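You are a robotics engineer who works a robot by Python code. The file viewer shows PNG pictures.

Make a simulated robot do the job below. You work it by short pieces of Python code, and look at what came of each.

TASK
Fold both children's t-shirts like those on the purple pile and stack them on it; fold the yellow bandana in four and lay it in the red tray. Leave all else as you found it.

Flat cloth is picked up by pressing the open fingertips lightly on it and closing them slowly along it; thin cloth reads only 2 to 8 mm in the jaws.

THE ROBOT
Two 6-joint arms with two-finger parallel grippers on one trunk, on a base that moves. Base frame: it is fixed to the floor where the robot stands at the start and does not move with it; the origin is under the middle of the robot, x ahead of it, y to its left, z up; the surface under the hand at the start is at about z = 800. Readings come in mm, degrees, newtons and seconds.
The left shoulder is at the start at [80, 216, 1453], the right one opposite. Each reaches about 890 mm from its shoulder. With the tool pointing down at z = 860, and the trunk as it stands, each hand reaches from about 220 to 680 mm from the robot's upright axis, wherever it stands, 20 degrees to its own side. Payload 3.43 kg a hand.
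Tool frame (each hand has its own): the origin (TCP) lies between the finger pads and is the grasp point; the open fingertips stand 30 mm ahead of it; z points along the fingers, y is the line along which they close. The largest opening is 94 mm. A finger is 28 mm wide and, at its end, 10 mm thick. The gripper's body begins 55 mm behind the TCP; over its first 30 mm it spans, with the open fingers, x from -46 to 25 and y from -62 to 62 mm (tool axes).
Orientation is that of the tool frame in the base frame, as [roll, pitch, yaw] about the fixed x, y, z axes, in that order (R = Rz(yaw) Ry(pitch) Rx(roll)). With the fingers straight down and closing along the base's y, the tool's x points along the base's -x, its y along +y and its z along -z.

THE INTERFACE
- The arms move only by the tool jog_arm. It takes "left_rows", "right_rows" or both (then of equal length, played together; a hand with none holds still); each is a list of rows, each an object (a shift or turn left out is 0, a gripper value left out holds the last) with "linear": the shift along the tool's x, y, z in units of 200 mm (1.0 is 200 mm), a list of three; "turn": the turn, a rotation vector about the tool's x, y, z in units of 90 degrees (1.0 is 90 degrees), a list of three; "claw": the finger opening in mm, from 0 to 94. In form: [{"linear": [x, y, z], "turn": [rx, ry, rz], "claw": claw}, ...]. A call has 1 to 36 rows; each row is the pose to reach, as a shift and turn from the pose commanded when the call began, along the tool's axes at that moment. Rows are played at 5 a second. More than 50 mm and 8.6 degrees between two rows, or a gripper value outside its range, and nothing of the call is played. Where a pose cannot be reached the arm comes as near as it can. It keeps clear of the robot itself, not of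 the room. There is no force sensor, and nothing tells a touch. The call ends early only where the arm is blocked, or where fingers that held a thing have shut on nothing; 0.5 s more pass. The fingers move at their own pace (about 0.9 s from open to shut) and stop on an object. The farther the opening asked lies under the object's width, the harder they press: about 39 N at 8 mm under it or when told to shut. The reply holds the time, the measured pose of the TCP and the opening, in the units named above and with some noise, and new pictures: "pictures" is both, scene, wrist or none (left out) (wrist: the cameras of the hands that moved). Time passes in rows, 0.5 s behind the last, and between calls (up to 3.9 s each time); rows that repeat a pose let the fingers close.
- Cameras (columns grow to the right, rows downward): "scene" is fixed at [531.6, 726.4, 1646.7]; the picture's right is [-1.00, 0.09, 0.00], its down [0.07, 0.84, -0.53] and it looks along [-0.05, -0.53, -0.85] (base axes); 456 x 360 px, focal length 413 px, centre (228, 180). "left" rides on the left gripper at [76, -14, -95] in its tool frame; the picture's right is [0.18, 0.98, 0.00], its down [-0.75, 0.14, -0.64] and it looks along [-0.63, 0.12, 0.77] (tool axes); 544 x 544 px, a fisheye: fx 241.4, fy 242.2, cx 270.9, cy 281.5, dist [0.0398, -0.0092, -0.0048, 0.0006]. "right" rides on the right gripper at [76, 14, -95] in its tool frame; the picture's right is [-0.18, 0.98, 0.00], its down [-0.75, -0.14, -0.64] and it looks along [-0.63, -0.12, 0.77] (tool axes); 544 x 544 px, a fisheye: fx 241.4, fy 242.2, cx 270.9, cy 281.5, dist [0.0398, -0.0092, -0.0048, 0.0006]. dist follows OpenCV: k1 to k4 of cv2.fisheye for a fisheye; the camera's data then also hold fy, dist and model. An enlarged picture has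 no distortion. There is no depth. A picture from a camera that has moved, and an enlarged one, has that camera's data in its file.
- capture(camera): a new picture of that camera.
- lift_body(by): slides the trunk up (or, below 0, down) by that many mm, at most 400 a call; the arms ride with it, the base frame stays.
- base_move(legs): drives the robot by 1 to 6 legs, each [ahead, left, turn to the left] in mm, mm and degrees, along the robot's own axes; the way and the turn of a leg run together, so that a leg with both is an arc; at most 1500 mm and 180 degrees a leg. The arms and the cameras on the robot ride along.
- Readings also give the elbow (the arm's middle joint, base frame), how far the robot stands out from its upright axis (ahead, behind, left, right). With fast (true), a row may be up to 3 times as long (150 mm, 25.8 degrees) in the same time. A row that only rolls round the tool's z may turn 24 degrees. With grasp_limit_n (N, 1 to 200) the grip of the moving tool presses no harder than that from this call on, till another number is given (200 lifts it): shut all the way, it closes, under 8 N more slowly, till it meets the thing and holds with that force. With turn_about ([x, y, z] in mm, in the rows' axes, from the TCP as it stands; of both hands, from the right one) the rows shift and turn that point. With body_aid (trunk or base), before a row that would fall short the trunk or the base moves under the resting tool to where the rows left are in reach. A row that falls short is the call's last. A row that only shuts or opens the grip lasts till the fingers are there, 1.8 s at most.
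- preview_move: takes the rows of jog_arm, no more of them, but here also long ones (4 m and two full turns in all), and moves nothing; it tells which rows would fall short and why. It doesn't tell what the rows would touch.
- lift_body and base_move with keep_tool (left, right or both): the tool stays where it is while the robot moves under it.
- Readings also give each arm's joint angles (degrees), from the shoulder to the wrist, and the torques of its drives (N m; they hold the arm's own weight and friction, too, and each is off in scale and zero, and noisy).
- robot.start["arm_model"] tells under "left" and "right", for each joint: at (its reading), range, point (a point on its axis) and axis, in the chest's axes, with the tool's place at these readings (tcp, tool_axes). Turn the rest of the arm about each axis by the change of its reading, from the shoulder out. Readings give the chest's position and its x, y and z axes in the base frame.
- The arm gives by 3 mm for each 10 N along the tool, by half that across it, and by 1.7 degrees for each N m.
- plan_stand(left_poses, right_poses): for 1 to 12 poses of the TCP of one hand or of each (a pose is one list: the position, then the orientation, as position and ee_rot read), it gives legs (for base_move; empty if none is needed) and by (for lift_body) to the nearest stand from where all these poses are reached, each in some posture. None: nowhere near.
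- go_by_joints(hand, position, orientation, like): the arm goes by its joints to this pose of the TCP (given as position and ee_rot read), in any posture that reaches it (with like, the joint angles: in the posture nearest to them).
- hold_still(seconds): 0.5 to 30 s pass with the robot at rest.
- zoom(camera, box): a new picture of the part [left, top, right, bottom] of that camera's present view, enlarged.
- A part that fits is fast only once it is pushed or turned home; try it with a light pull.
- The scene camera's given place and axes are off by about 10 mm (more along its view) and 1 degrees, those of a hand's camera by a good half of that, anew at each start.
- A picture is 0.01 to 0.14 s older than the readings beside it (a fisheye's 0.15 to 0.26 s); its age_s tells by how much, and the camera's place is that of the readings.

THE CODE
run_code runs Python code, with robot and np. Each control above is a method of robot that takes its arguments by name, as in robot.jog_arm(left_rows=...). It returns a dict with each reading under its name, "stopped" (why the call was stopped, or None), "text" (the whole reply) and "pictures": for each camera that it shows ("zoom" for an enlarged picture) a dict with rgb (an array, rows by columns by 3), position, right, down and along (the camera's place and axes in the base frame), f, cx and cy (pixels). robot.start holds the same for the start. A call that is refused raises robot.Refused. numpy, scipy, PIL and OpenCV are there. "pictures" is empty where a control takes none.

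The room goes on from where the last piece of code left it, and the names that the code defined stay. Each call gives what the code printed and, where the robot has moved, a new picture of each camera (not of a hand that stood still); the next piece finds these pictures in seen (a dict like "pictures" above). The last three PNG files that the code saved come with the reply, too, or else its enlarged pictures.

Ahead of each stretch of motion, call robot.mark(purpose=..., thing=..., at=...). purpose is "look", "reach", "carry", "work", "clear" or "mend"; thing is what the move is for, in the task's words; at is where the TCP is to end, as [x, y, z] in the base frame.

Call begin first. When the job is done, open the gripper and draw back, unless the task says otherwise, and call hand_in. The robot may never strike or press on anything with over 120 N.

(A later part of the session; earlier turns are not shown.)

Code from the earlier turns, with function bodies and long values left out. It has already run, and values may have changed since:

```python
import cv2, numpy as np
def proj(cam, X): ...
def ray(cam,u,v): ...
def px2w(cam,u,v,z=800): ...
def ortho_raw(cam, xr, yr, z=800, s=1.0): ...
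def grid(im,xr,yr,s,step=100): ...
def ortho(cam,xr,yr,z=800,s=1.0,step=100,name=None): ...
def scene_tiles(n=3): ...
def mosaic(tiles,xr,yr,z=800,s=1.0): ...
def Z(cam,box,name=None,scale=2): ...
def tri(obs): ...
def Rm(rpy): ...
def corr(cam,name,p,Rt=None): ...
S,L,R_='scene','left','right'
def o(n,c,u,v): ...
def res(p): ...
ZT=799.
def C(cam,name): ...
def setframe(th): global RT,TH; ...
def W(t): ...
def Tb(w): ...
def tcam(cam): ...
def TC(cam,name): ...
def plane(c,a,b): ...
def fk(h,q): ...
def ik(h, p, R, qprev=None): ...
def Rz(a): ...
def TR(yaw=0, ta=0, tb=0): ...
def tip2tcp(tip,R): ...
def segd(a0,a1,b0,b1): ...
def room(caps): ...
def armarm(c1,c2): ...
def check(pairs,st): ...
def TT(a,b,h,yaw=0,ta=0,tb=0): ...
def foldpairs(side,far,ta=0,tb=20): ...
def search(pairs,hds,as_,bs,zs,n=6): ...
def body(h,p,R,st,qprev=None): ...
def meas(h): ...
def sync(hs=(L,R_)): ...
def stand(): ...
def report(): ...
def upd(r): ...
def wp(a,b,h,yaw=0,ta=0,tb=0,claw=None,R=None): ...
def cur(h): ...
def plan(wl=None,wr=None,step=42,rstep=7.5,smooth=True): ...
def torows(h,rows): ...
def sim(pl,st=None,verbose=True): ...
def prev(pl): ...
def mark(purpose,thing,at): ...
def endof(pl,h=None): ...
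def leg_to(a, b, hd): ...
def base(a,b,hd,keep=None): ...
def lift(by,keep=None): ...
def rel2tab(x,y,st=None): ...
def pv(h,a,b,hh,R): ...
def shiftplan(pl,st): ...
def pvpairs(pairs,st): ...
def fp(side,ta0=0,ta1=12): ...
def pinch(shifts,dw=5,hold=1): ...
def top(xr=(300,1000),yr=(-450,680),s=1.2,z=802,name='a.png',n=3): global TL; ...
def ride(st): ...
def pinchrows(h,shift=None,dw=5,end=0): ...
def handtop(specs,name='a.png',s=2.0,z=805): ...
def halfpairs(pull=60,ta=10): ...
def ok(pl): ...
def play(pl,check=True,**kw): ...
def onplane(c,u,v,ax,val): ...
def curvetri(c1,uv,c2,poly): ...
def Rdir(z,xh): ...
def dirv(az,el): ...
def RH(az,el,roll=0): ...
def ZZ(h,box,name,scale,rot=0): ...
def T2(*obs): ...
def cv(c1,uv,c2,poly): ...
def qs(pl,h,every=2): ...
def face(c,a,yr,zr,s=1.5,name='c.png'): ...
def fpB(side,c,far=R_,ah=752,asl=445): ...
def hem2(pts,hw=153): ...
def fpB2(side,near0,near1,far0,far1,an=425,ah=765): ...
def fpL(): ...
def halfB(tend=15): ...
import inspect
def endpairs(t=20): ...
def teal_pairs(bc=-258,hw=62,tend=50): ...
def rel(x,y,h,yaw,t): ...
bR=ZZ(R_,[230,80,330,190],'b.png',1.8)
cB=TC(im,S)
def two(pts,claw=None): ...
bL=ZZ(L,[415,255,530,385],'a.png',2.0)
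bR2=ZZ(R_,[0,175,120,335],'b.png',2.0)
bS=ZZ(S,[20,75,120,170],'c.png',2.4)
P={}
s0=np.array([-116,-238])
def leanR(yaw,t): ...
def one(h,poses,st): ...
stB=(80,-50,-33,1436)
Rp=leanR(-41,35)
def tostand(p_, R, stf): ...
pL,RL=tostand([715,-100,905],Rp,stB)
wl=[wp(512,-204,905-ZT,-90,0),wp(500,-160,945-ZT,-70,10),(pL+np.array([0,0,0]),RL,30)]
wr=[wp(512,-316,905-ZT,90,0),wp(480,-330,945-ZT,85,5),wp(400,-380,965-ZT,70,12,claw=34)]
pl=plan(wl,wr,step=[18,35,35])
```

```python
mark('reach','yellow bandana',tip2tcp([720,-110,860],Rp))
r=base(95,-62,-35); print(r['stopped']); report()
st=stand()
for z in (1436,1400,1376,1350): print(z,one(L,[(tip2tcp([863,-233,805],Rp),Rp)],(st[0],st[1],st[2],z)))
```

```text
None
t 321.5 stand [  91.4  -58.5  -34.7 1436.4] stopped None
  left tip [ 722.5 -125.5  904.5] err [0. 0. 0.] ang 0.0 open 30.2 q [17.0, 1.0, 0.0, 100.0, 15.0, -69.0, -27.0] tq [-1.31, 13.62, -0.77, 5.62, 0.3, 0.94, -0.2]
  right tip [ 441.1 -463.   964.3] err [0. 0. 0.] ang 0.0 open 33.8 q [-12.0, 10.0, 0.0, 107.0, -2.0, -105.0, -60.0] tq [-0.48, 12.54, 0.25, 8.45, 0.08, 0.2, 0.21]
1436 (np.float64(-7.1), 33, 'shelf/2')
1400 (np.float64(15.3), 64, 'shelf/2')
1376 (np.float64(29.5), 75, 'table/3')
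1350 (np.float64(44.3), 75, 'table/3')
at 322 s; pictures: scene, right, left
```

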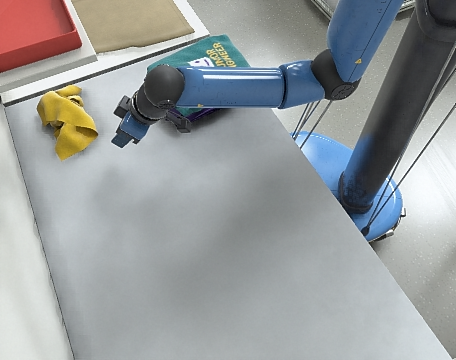

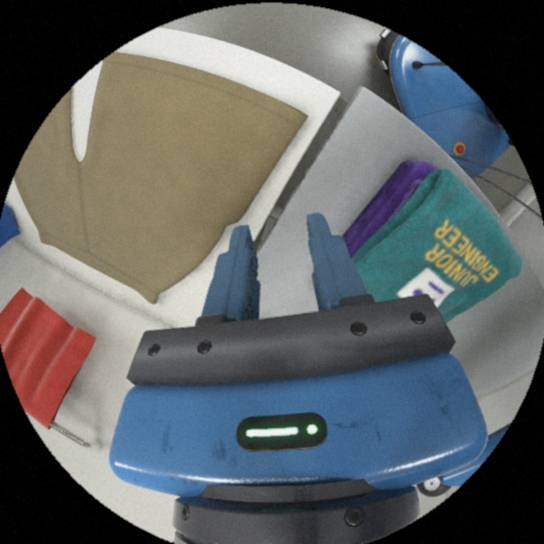

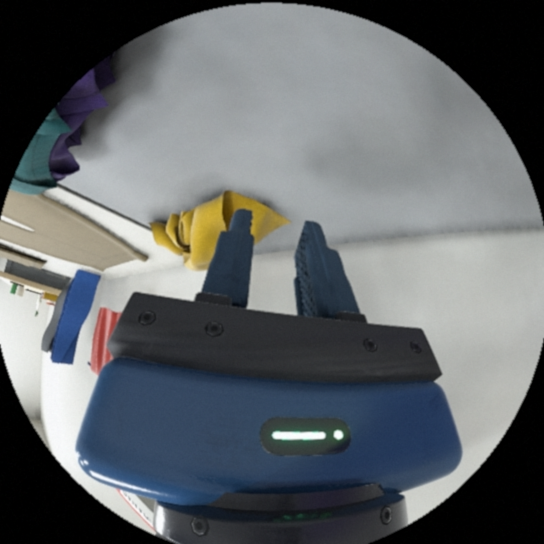

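```python
lift(-45)
u=np.array([np.cos(np.radians(-41)),np.sin(np.radians(-41))])
cpt=np.array([853.6,-225.0]); tipxy=cpt+11.5*u
pl=plan([wp(810,-187,52,R=Rp),wp(tipxy[0]-3,tipxy[1]+3,30,R=Rp,claw=30)],None,step=[35,22]); sim(pl)
mark('reach','yellow bandana, corner',endof(pl,L))
play(pl); report()
cL=ZZ(L,[180,130,400,350],'a.png',1.8)
cS=ZZ(S,[20,75,140,185],'b.png',2.4)
handtop([(L,(780,930),(-290,-140))],'c.png',5,801)
```

```text
8 rows {'reach': (9.9, 'right', 7, 'j6'), 'room': (49, 'left', 2, 'shelf/3'), 'arms': (325, 7), 'dq': (6.2, 'left', 7)}
t 324.8 stand [  90.   -59.2  -34.7 1391.4] stopped None
  left tip [ 859.8 -229.5  828.5] err [ 0.4  0.  -0.6] ang 0.1 open 30.2 q [11.0, 30.0, 0.0, 53.0, 12.0, -50.0, -22.0] tq [-1.37, 24.31, -0.71, 5.76, 0.24, 0.88, -0.12]
  right tip [ 440.1 -463.5  919.5] err [ 0.3 -0.4 -0.7] ang 0.1 open 33.8 q [-12.0, 10.0, 0.0, 107.0, -2.0, -105.0, -60.0] tq [-0.75, 12.27, 0.09, 8.38, 0.11, 0.16, 0.17]
at 325 s; pictures: scene, right, left, a.png, b.png, c.png
```

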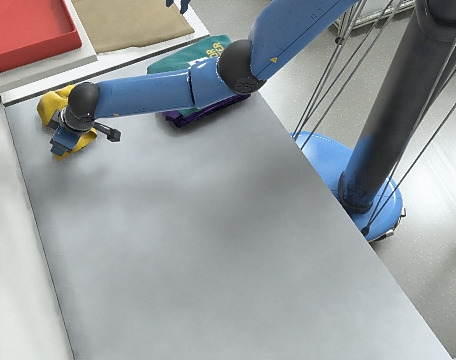

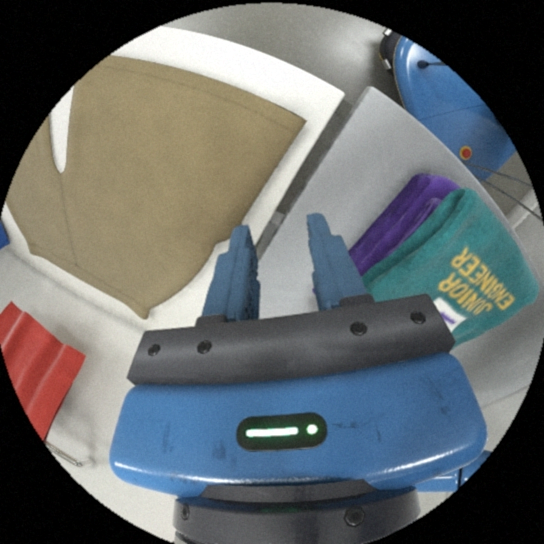

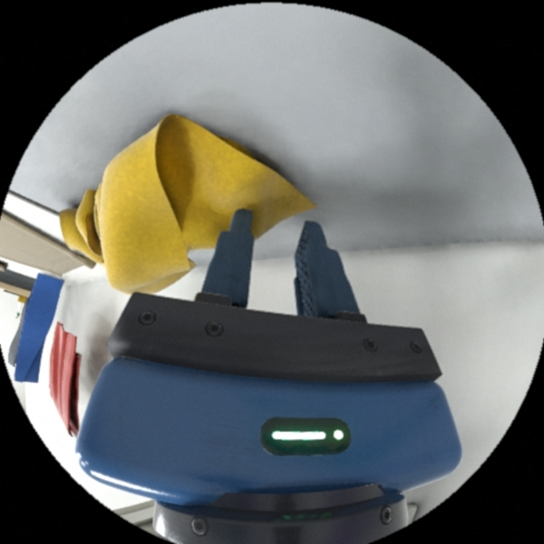

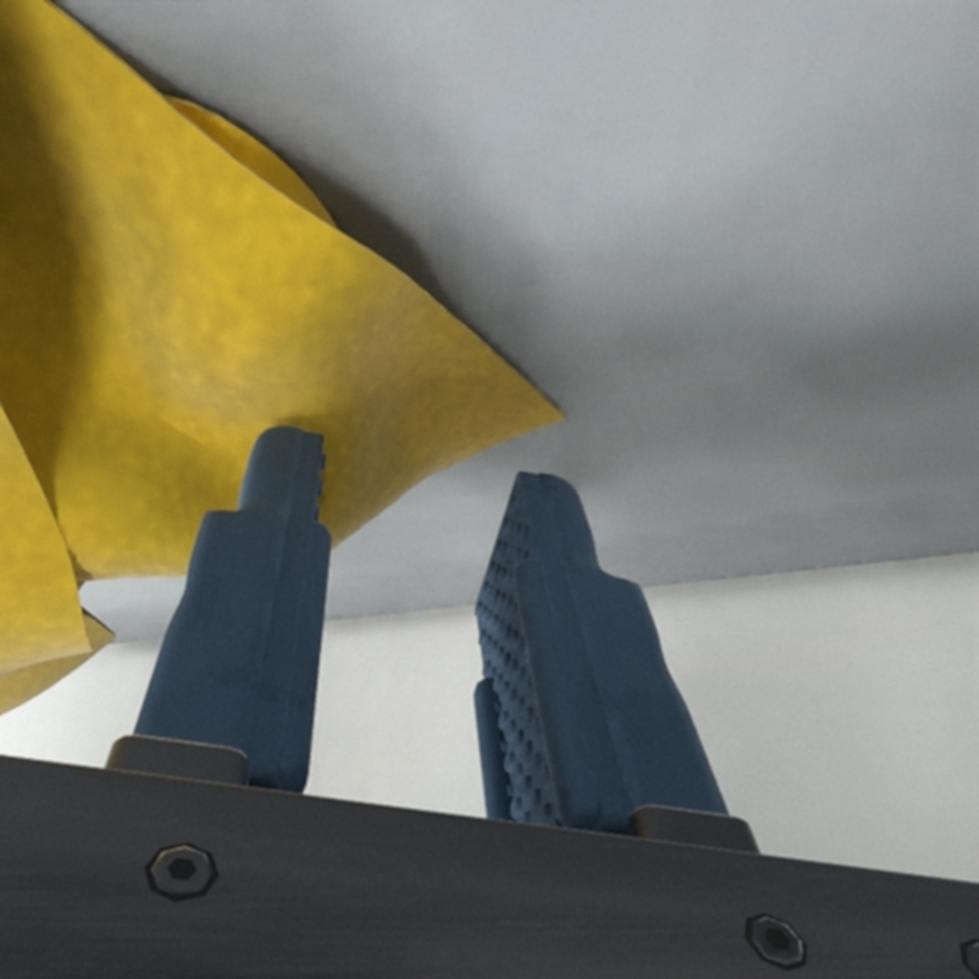

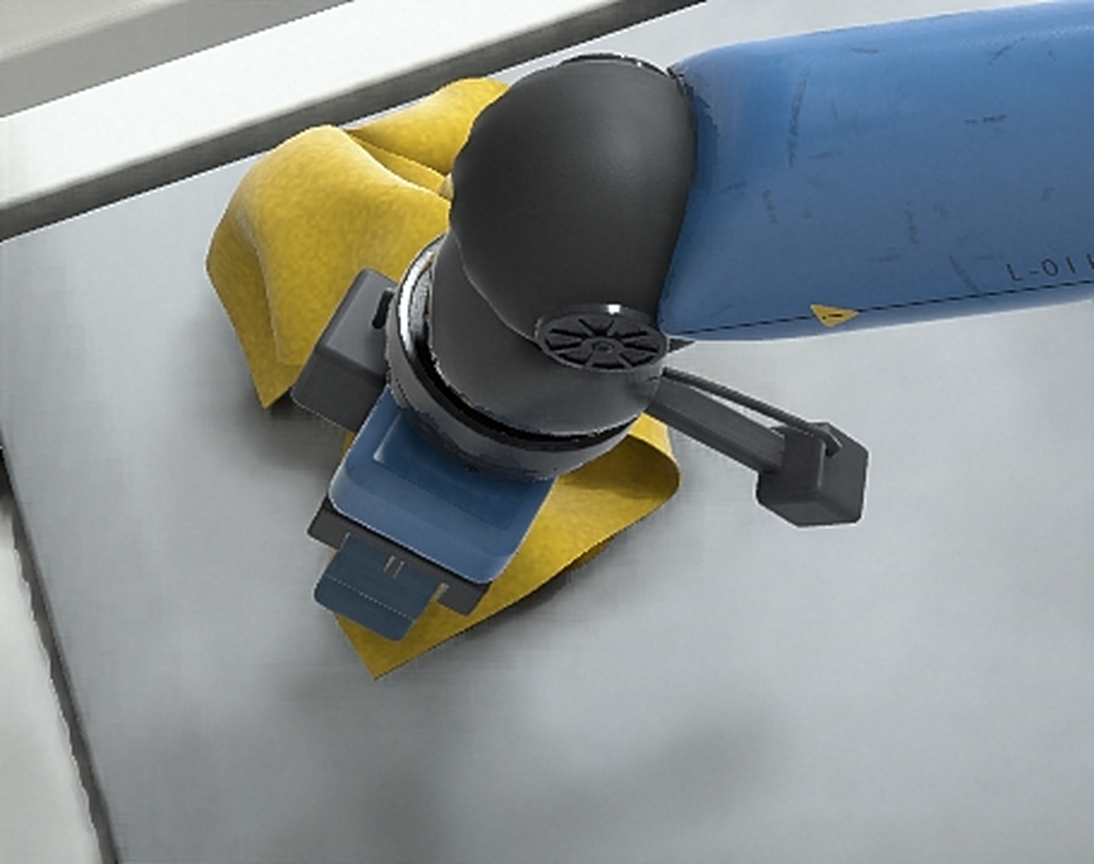

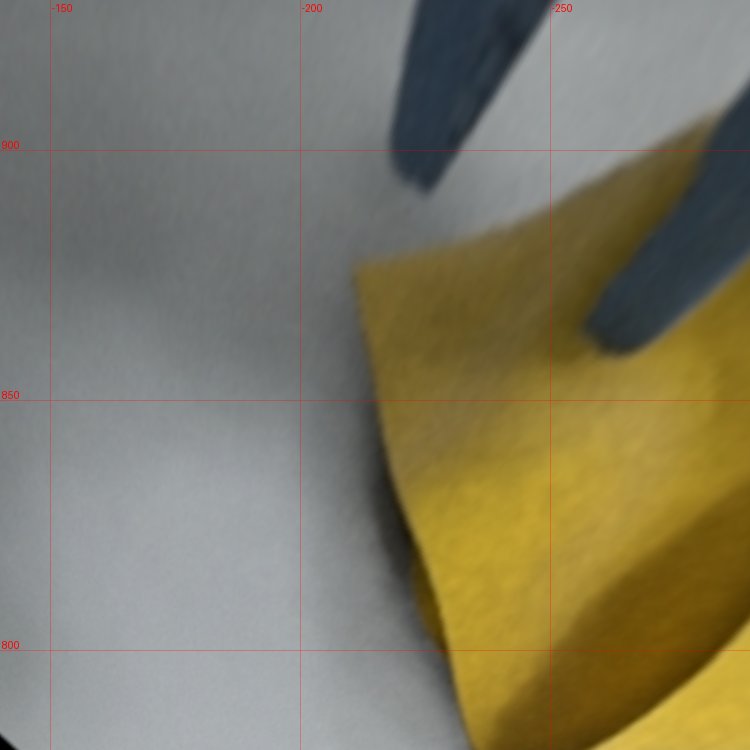

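```python
c1,e=T2((cS,375,680),(cL,565,417)); print(c1,e)
dg=np.array([-0.656,-0.755]); cpt=c1[:2]+25*dg; tipxy=cpt+11*u; print(cpt,tipxy)
pl=plan([wp(*tipxy,14,R=Rp,claw=27),wp(*tipxy,6.5,R=Rp,claw=27)],None,step=[16,4])
mark('reach','yellow bandana, corner',endof(pl,L))
play(pl); report()
cL=ZZ(L,[180,130,400,350],'a.png',1.8)
```

```text
[ 879.5 -209.9  798.3] [1.8 1.8]
[ 863.1   -228.775] [ 871.40180538 -235.99164932]
t 325.8 stand [  87.9  -58.3  -34.7 1391.6] stopped None
  left tip [ 872.  -236.6  809.8] err [ 0.4 -0.5  4.2] ang 0.4 open 27.3 q [10.0, 36.0, 0.0, 39.0, 15.0, -41.0, -25.0] tq [-1.57, 21.03, -0.96, 3.49, 0.03, 0.18, -0.23]
  right tip [ 438.8 -462.8  920.3] err [-1.1  0.2  0.1] ang 0.0 open 33.8 q [-12.0, 10.0, 0.0, 107.0, -2.0, -105.0, -60.0] tq [-0.88, 11.4, 0.18, 8.47, 0.12, 0.3, 0.14]
at 326 s; pictures: scene, left, a.png
```

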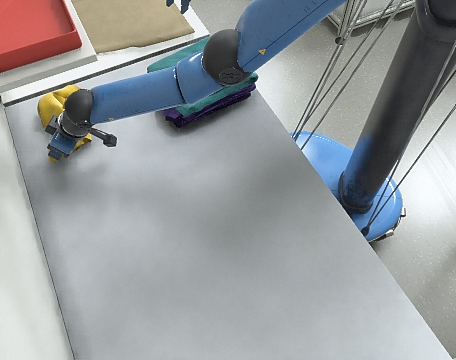

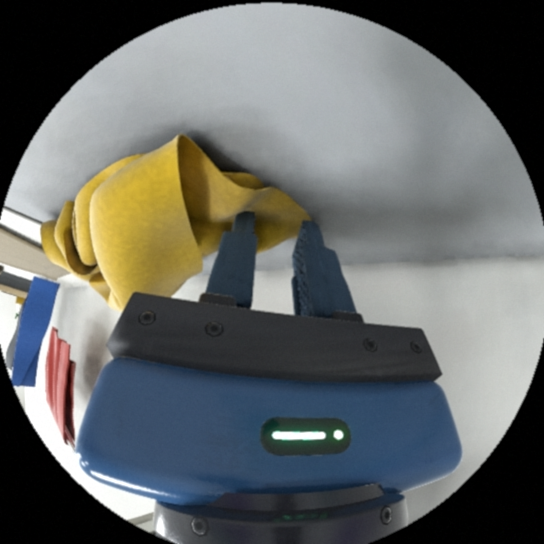

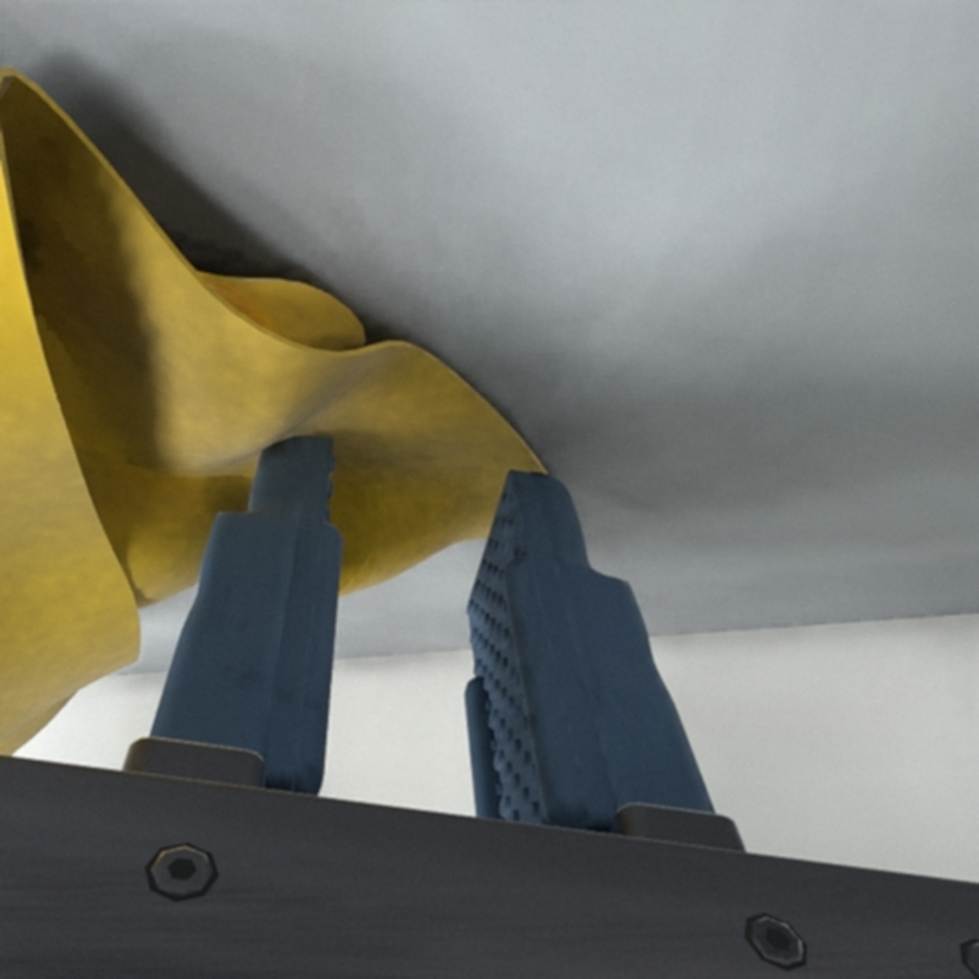

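```python
pinch({L:np.array([dg[0],dg[1],0])},dw=4); report()
t0=cur(L)[0]
pl=plan([wp(t0[0]-6,t0[1]+12,28,R=Rp),wp(t0[0]-35,t0[1]+70,55,R=Rp)],None,step=[12,25]); sim(pl)
mark('carry','yellow bandana, out from under the shelf',endof(pl,L))
play(pl); report()
cL=ZZ(L,[100,100,400,400],'a.png',1.8)
cS=ZZ(S,[20,75,160,205],'b.png',2.4)
```

```text
t 327.6 stand [  88.4  -58.3  -34.7 1391.5] stopped None
  left tip [ 866.  -244.1  809.6] err [2.  0.7 4. ] ang 0.5 open 1.7 q [10.0, 35.0, 0.0, 40.0, 14.0, -42.0, -23.0] tq [-2.55, 20.41, -0.87, 2.94, 0.11, -0.21, -0.11]
  right tip [ 439.3 -462.8  920.1] err [-0.7  0.3 -0.1] ang 0.0 open 33.8 q [-12.0, 10.0, 0.0, 107.0, -2.0, -105.0, -60.0] tq [-0.5, 11.77, -0.1, 8.41, 0.08, 0.17, 0.11]
6 rows {'reach': (9.9, 'right', 0, 'j6'), 'room': (47, 'left', 5, 'shelf/3'), 'arms': (319, 0), 'dq': (8.0, 'left', 5)}
t 329.4 stand [  89.9  -59.3  -34.7 1391.4] stopped None
  left tip [ 828.9 -174.4  854. ] err [0.1 0.2 0. ] ang 0.3 open 1.7 q [15.0, 20.0, 0.0, 74.0, 14.0, -62.0, -24.0] tq [-1.86, 21.64, -1.1, 5.47, 0.15, 1.08, -0.09]
  right tip [ 440.2 -463.5  919.5] err [ 0.4 -0.5 -0.7] ang 0.1 open 33.8 q [-12.0, 10.0, 0.0, 107.0, -2.0, -105.0, -60.0] tq [-0.68, 11.34, 0.0, 8.68, 0.13, 0.22, 0.17]
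at 329 s; pictures: scene, left, a.png, b.png
```

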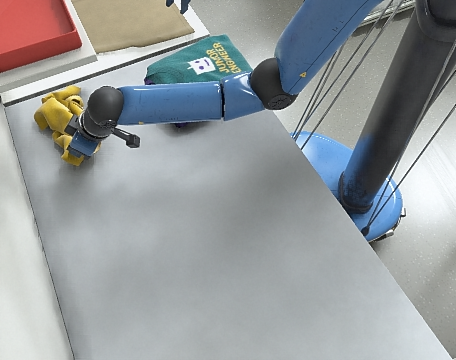

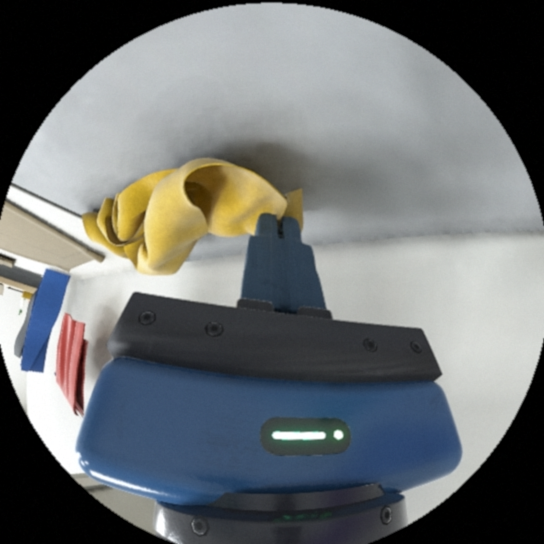

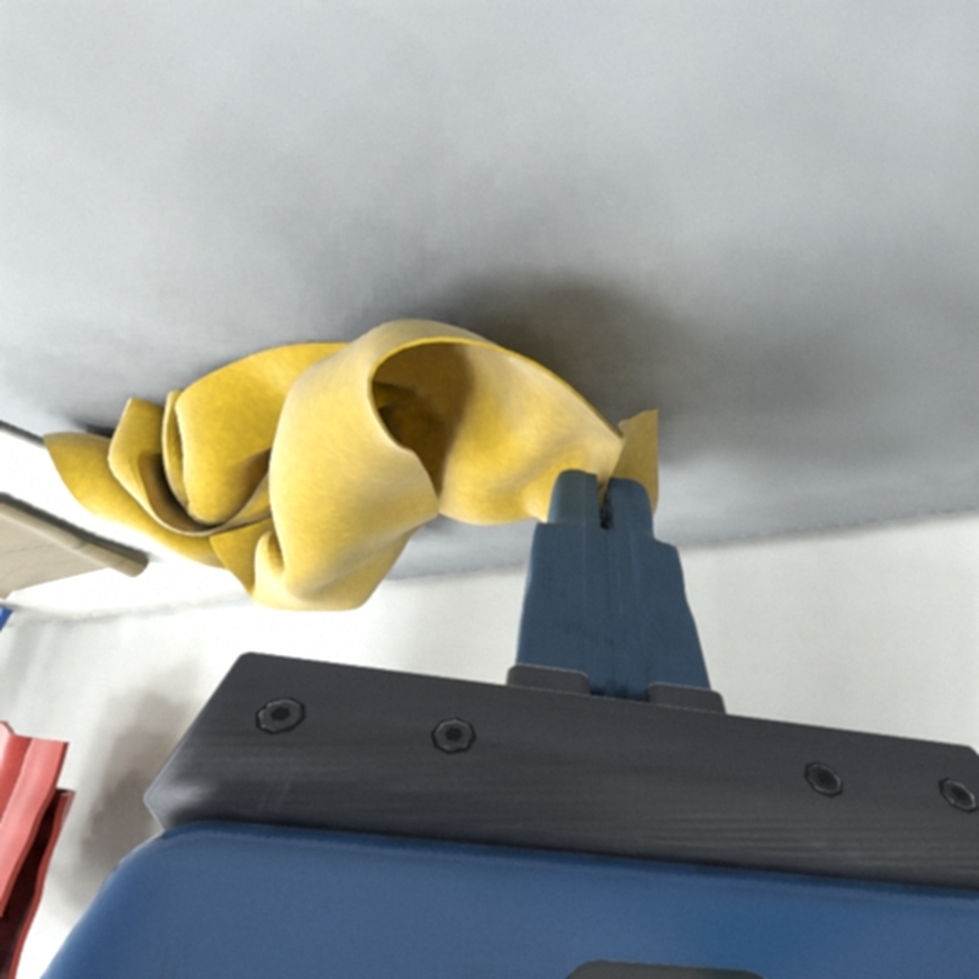

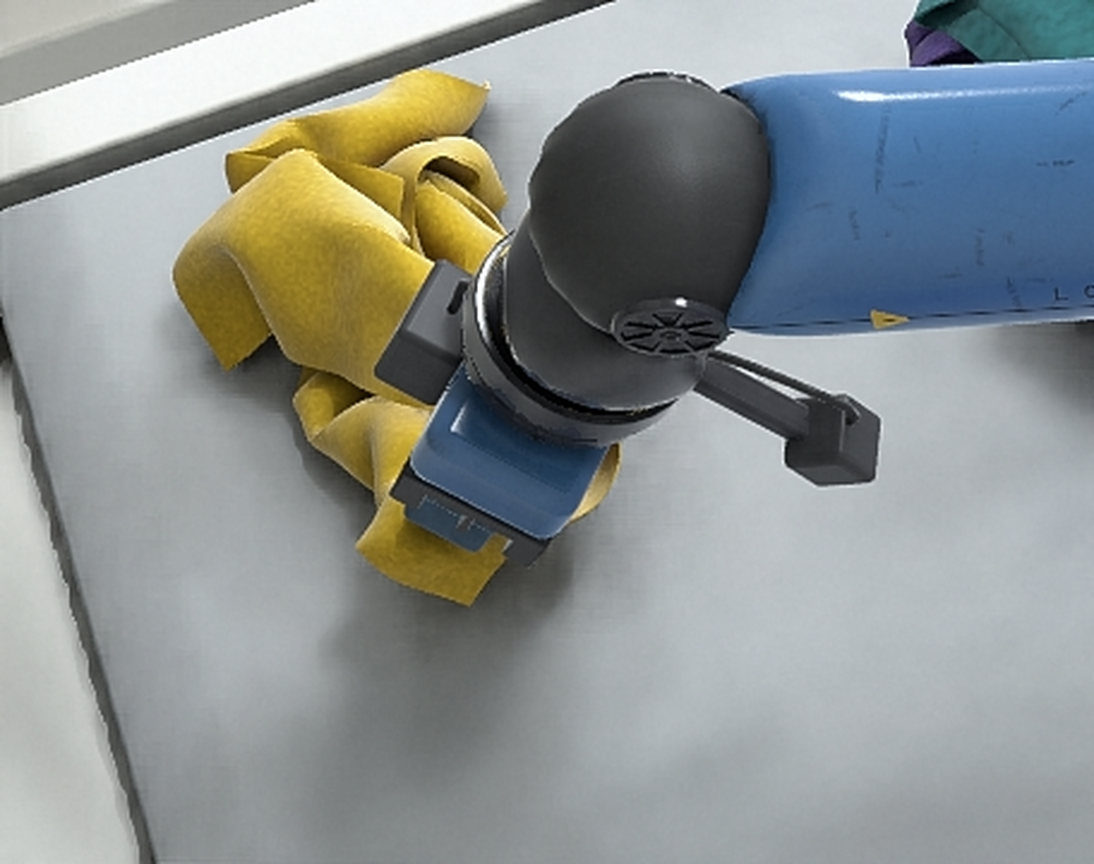

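```python
pl=plan([wp(795,-60,80,R=leanR(-32,38)),wp(745,90,130,R=leanR(-15,38)),wp(690,260,190,R=leanR(10,38))],None,step=32); sim(pl)
mark('carry','yellow bandana, out from under the shelf',endof(pl,L))
play(pl); report()
cL=ZZ(L,[20,60,400,440],'a.png',1.8)
cS=ZZ(S,[0,70,300,340],'b.png',2.6)
```

```text
16 rows {'reach': (9.8, 'right', 0, 'j6'), 'room': (50, 'left', 0, 'shelf/3'), 'arms': (325, 11), 'dq': (5.5, 'left', 1)}
t 333.2 stand [  89.6  -59.   -34.7 1391.4] stopped None
  left tip [689.7 260.3 989.1] err [-0.2  0.2  0.2] ang 0.3 open 1.7 q [66.0, -1.0, 0.0, 125.0, 12.0, -88.0, -17.0] tq [-2.05, 11.28, -1.11, 5.44, 0.07, 1.28, -0.13]
  right tip [ 439.9 -463.3  919.6] err [ 0.  -0.2 -0.6] ang 0.1 open 33.8 q [-12.0, 10.0, 0.0, 107.0, -2.0, -105.0, -60.0] tq [-0.82, 11.95, -0.02, 8.61, 0.14, 0.23, 0.14]
at 334 s; pictures: scene, left, a.png, b.png
```

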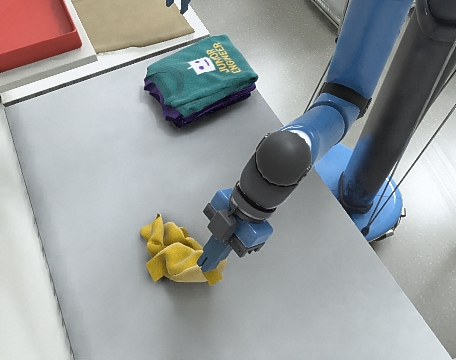

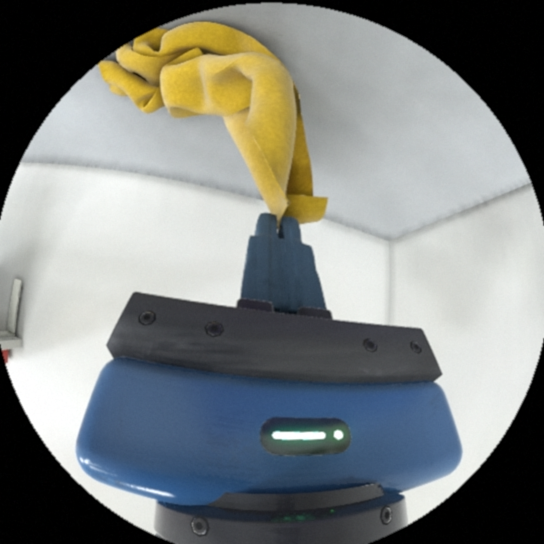

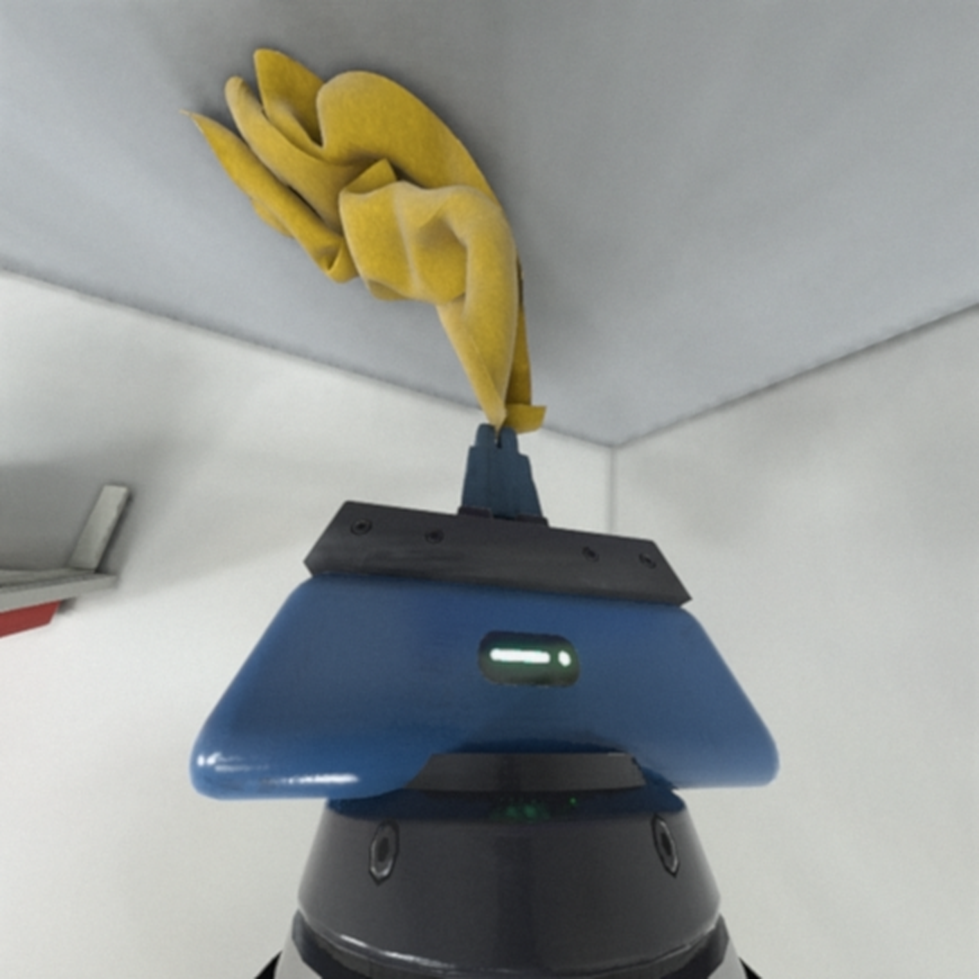

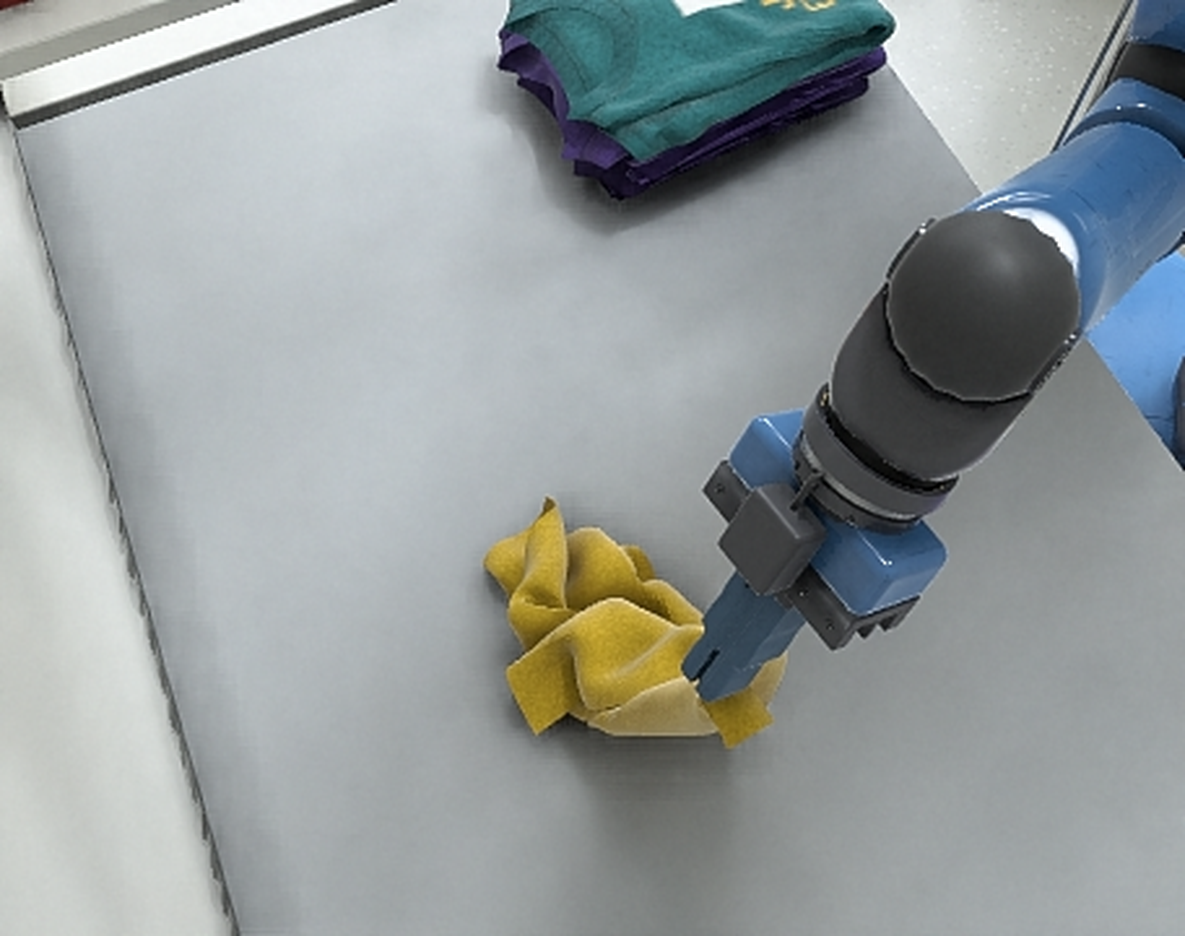

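```python
cS=ZZ(S,[135,205,230,295],'b.png',2.6)
cL=ZZ(L,[85,10,335,230],'a.png',2.0)
```

```text
at 334 s; pictures: b.png, a.png
```

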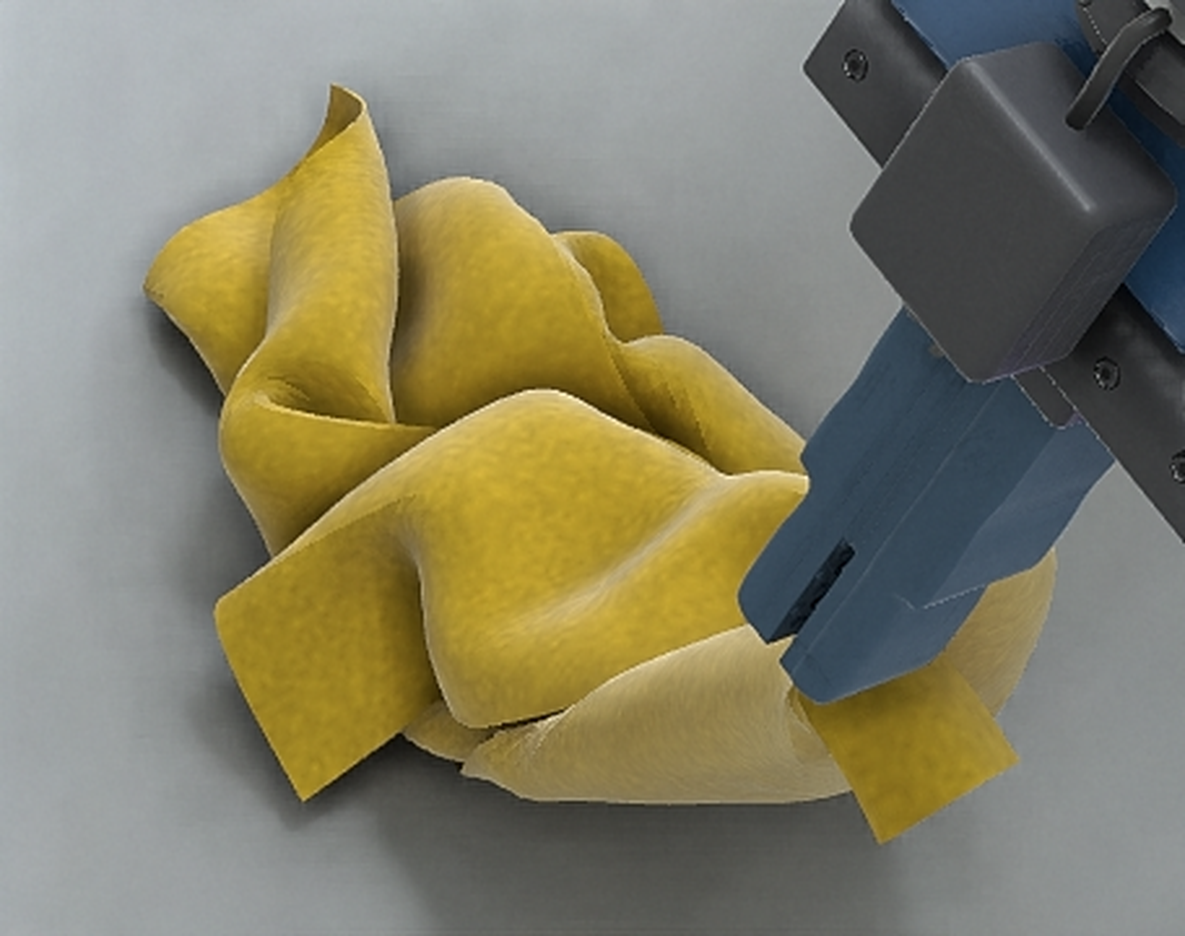

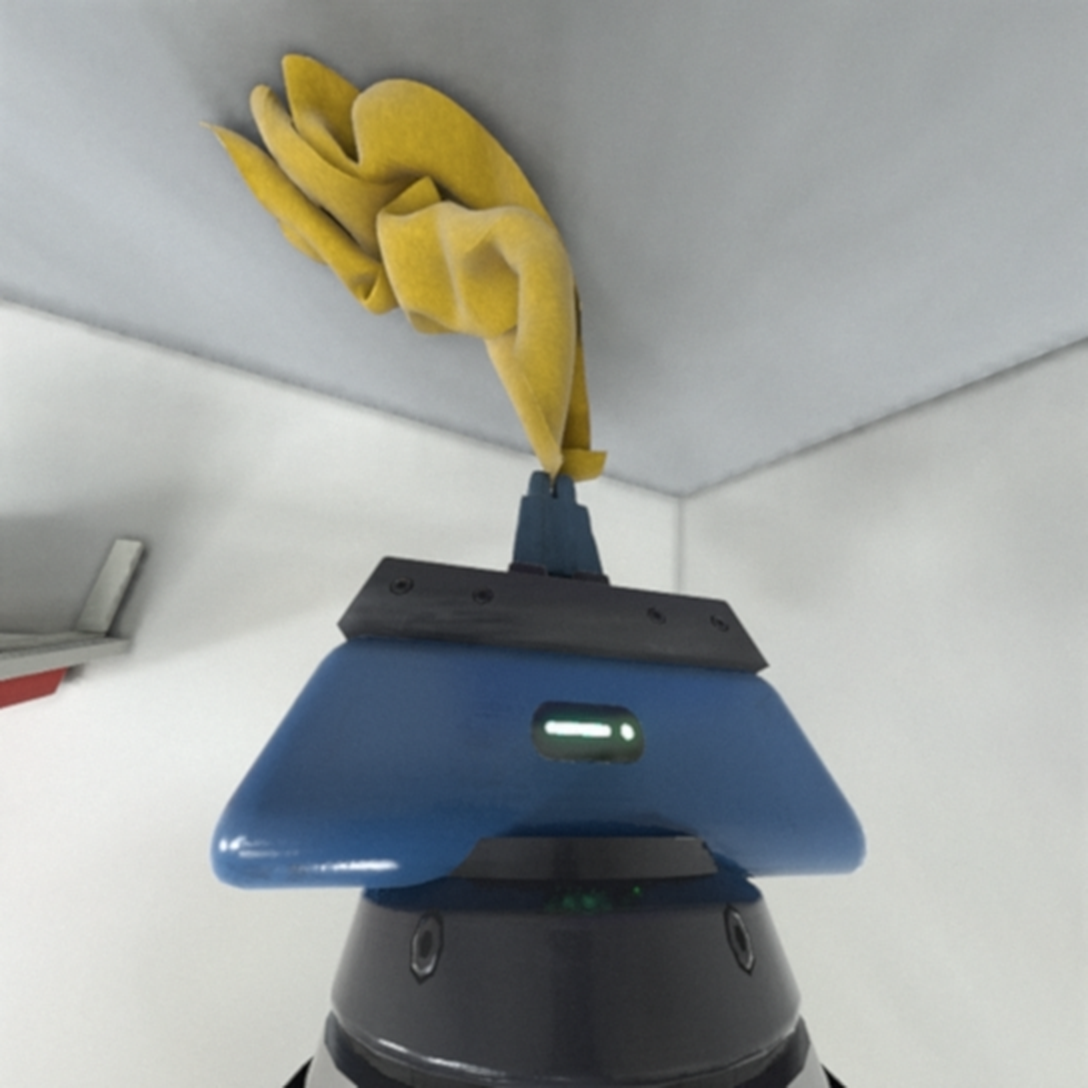

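```python
mark('work','yellow bandana, shake out',tip2tcp([690,260,1089],leanR(10,38)))
lift(100)
r=base(60,130,0,keep='left'); print(r['stopped']); report()
for z,t in ((1250,60),(1350,70),(1400,75),(1450,80),(1400,90)):
    R=leanR(-5,t); print(z,t,one(L,[(tip2tcp([690,240,z],R),R)],stand()))
cS=ZZ(S,[100,150,330,350],'b.png',2.6)
```

```text
None
t 341.5 stand [ 5.7900e+01  1.2390e+02 -4.0000e-01  1.4916e+03] stopped None
  left tip [ 688.2  248.5 1089.1] err [0. 0. 0.] ang 0.0 open 1.7 q [-15.0, 15.0, 0.0, 105.0, -15.0, -85.0, 22.0] tq [-1.51, 18.38, -0.87, 5.49, -0.26, 1.01, -0.11]
  right tip [ 574.8  -13.  1019.2] err [0. 0. 0.] ang 0.0 open 33.8 q [-12.0, 10.0, 0.0, 107.0, -2.0, -105.0, -60.0] tq [-0.24, 11.7, -0.02, 8.46, 0.21, 0.14, 0.15]
1250 60 (np.float64(21.3), 243, 'left wall/0')
1350 70 (np.float64(14.8), 243, 'left wall/0')
1400 75 (np.float64(12.8), 243, 'left wall/0')
1450 80 (np.float64(11.7), 243, 'left wall/0')
1400 90 (np.float64(13.4), 243, 'left wall/0')
at 342 s; pictures: scene, right, left, b.png
```

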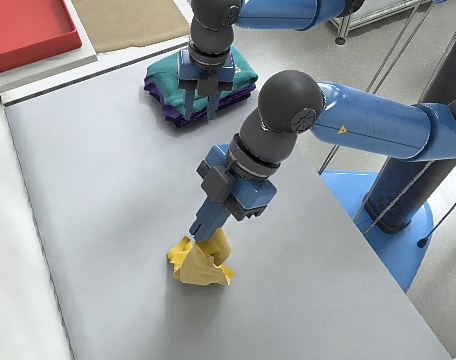

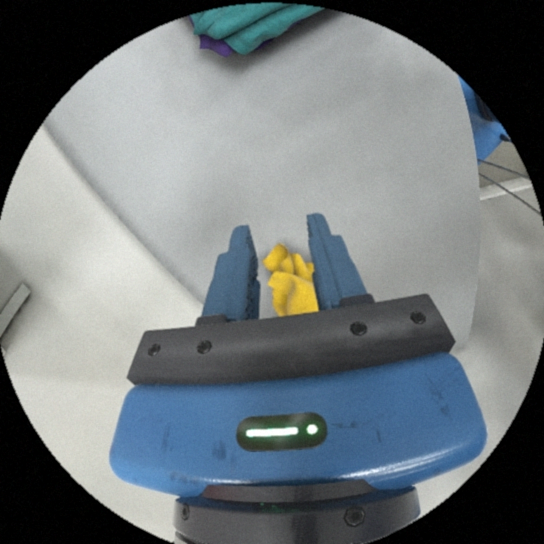

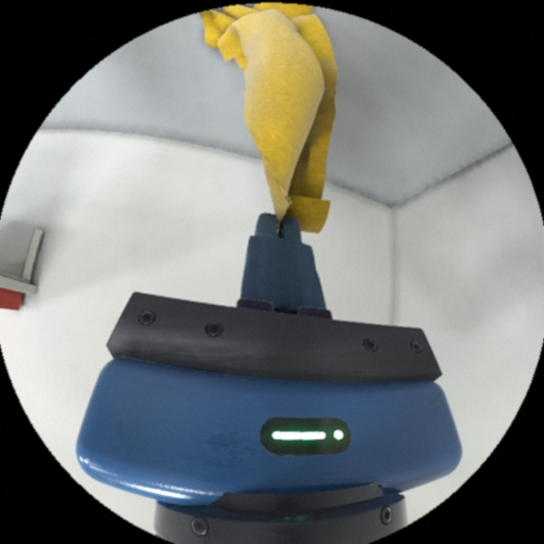

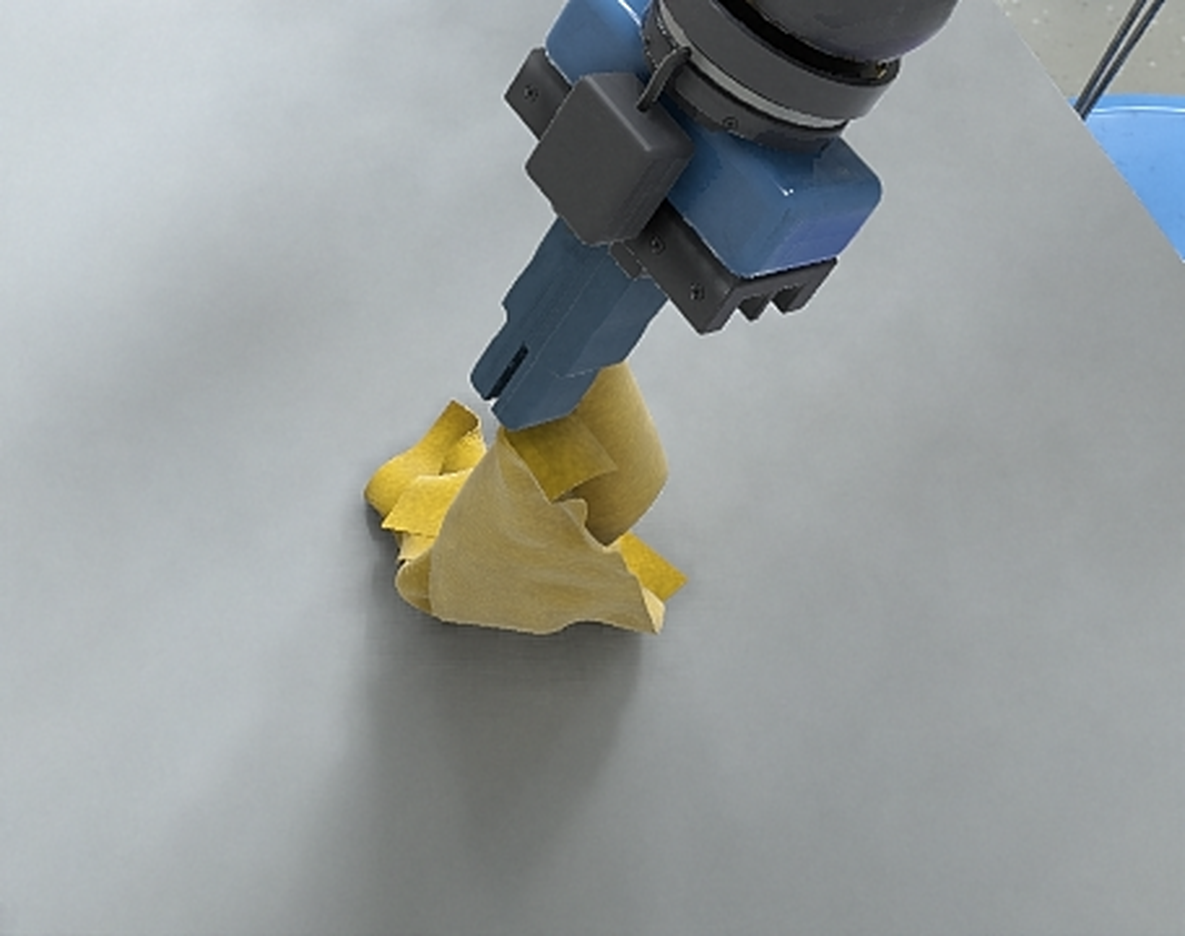

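```python
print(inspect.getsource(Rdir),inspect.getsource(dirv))
wl=[wp(675,230,410,R=leanR(3,52)),wp(660,200,545,R=leanR(-8,68))]
wr=[wp(545,-10,235,R=RH(48,-55,-25),claw=36),wp(520,20,250,R=RH(48,-22,0),claw=40)]
pl=plan(wl,wr,step=30); sim(pl); print(ok(pl)); print(RH(48,-22,0).round(2))
```

```text
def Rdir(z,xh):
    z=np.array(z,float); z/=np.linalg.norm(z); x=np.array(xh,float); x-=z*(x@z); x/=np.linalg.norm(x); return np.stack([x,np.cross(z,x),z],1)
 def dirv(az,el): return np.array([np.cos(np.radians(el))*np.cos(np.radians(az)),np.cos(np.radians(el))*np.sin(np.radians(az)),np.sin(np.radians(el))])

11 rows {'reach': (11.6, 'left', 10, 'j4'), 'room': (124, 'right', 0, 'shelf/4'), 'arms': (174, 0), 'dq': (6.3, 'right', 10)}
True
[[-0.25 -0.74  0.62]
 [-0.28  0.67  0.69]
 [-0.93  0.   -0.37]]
at 342 s; pictures: scene
```

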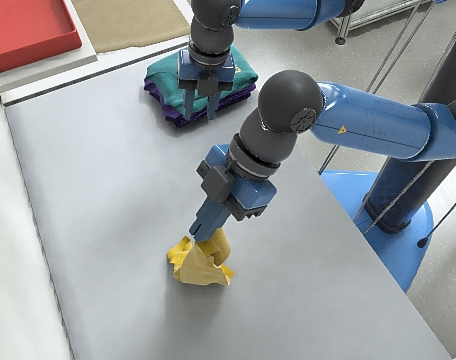

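```python
mark('work','yellow bandana, shake out',endof(pl,L))
play(pl); report()
cS=ZZ(S,[120,60,340,320],'b.png',2.6)
cR=ZZ(R_,[110,20,430,340],'a.png',2.0)
cL=ZZ(L,[130,0,430,260],'c.png',2.0)
```

```text
t 344.6 stand [ 5.7900e+01  1.2470e+02 -4.0000e-01  1.4916e+03] stopped None
  left tip [ 659.6  200.7 1343.7] err [-0.4  0.6 -0.2] ang 0.2 open 1.7 q [-19.0, 19.0, 0.0, 136.0, -11.0, -87.0, 5.0] tq [-1.29, 17.05, -1.22, 3.92, -0.04, 1.84, -0.09]
  right tip [ 520.1   20.4 1048.9] err [ 0.1  0.3 -0.1] ang 0.1 open 39.9 q [12.0, -18.0, 0.0, 115.0, 62.0, -66.0, -71.0] tq [-0.88, 4.06, -0.05, 9.34, 0.76, 0.24, 0.15]
at 348 s; pictures: scene, right, left, b.png, a.png, c.png
```

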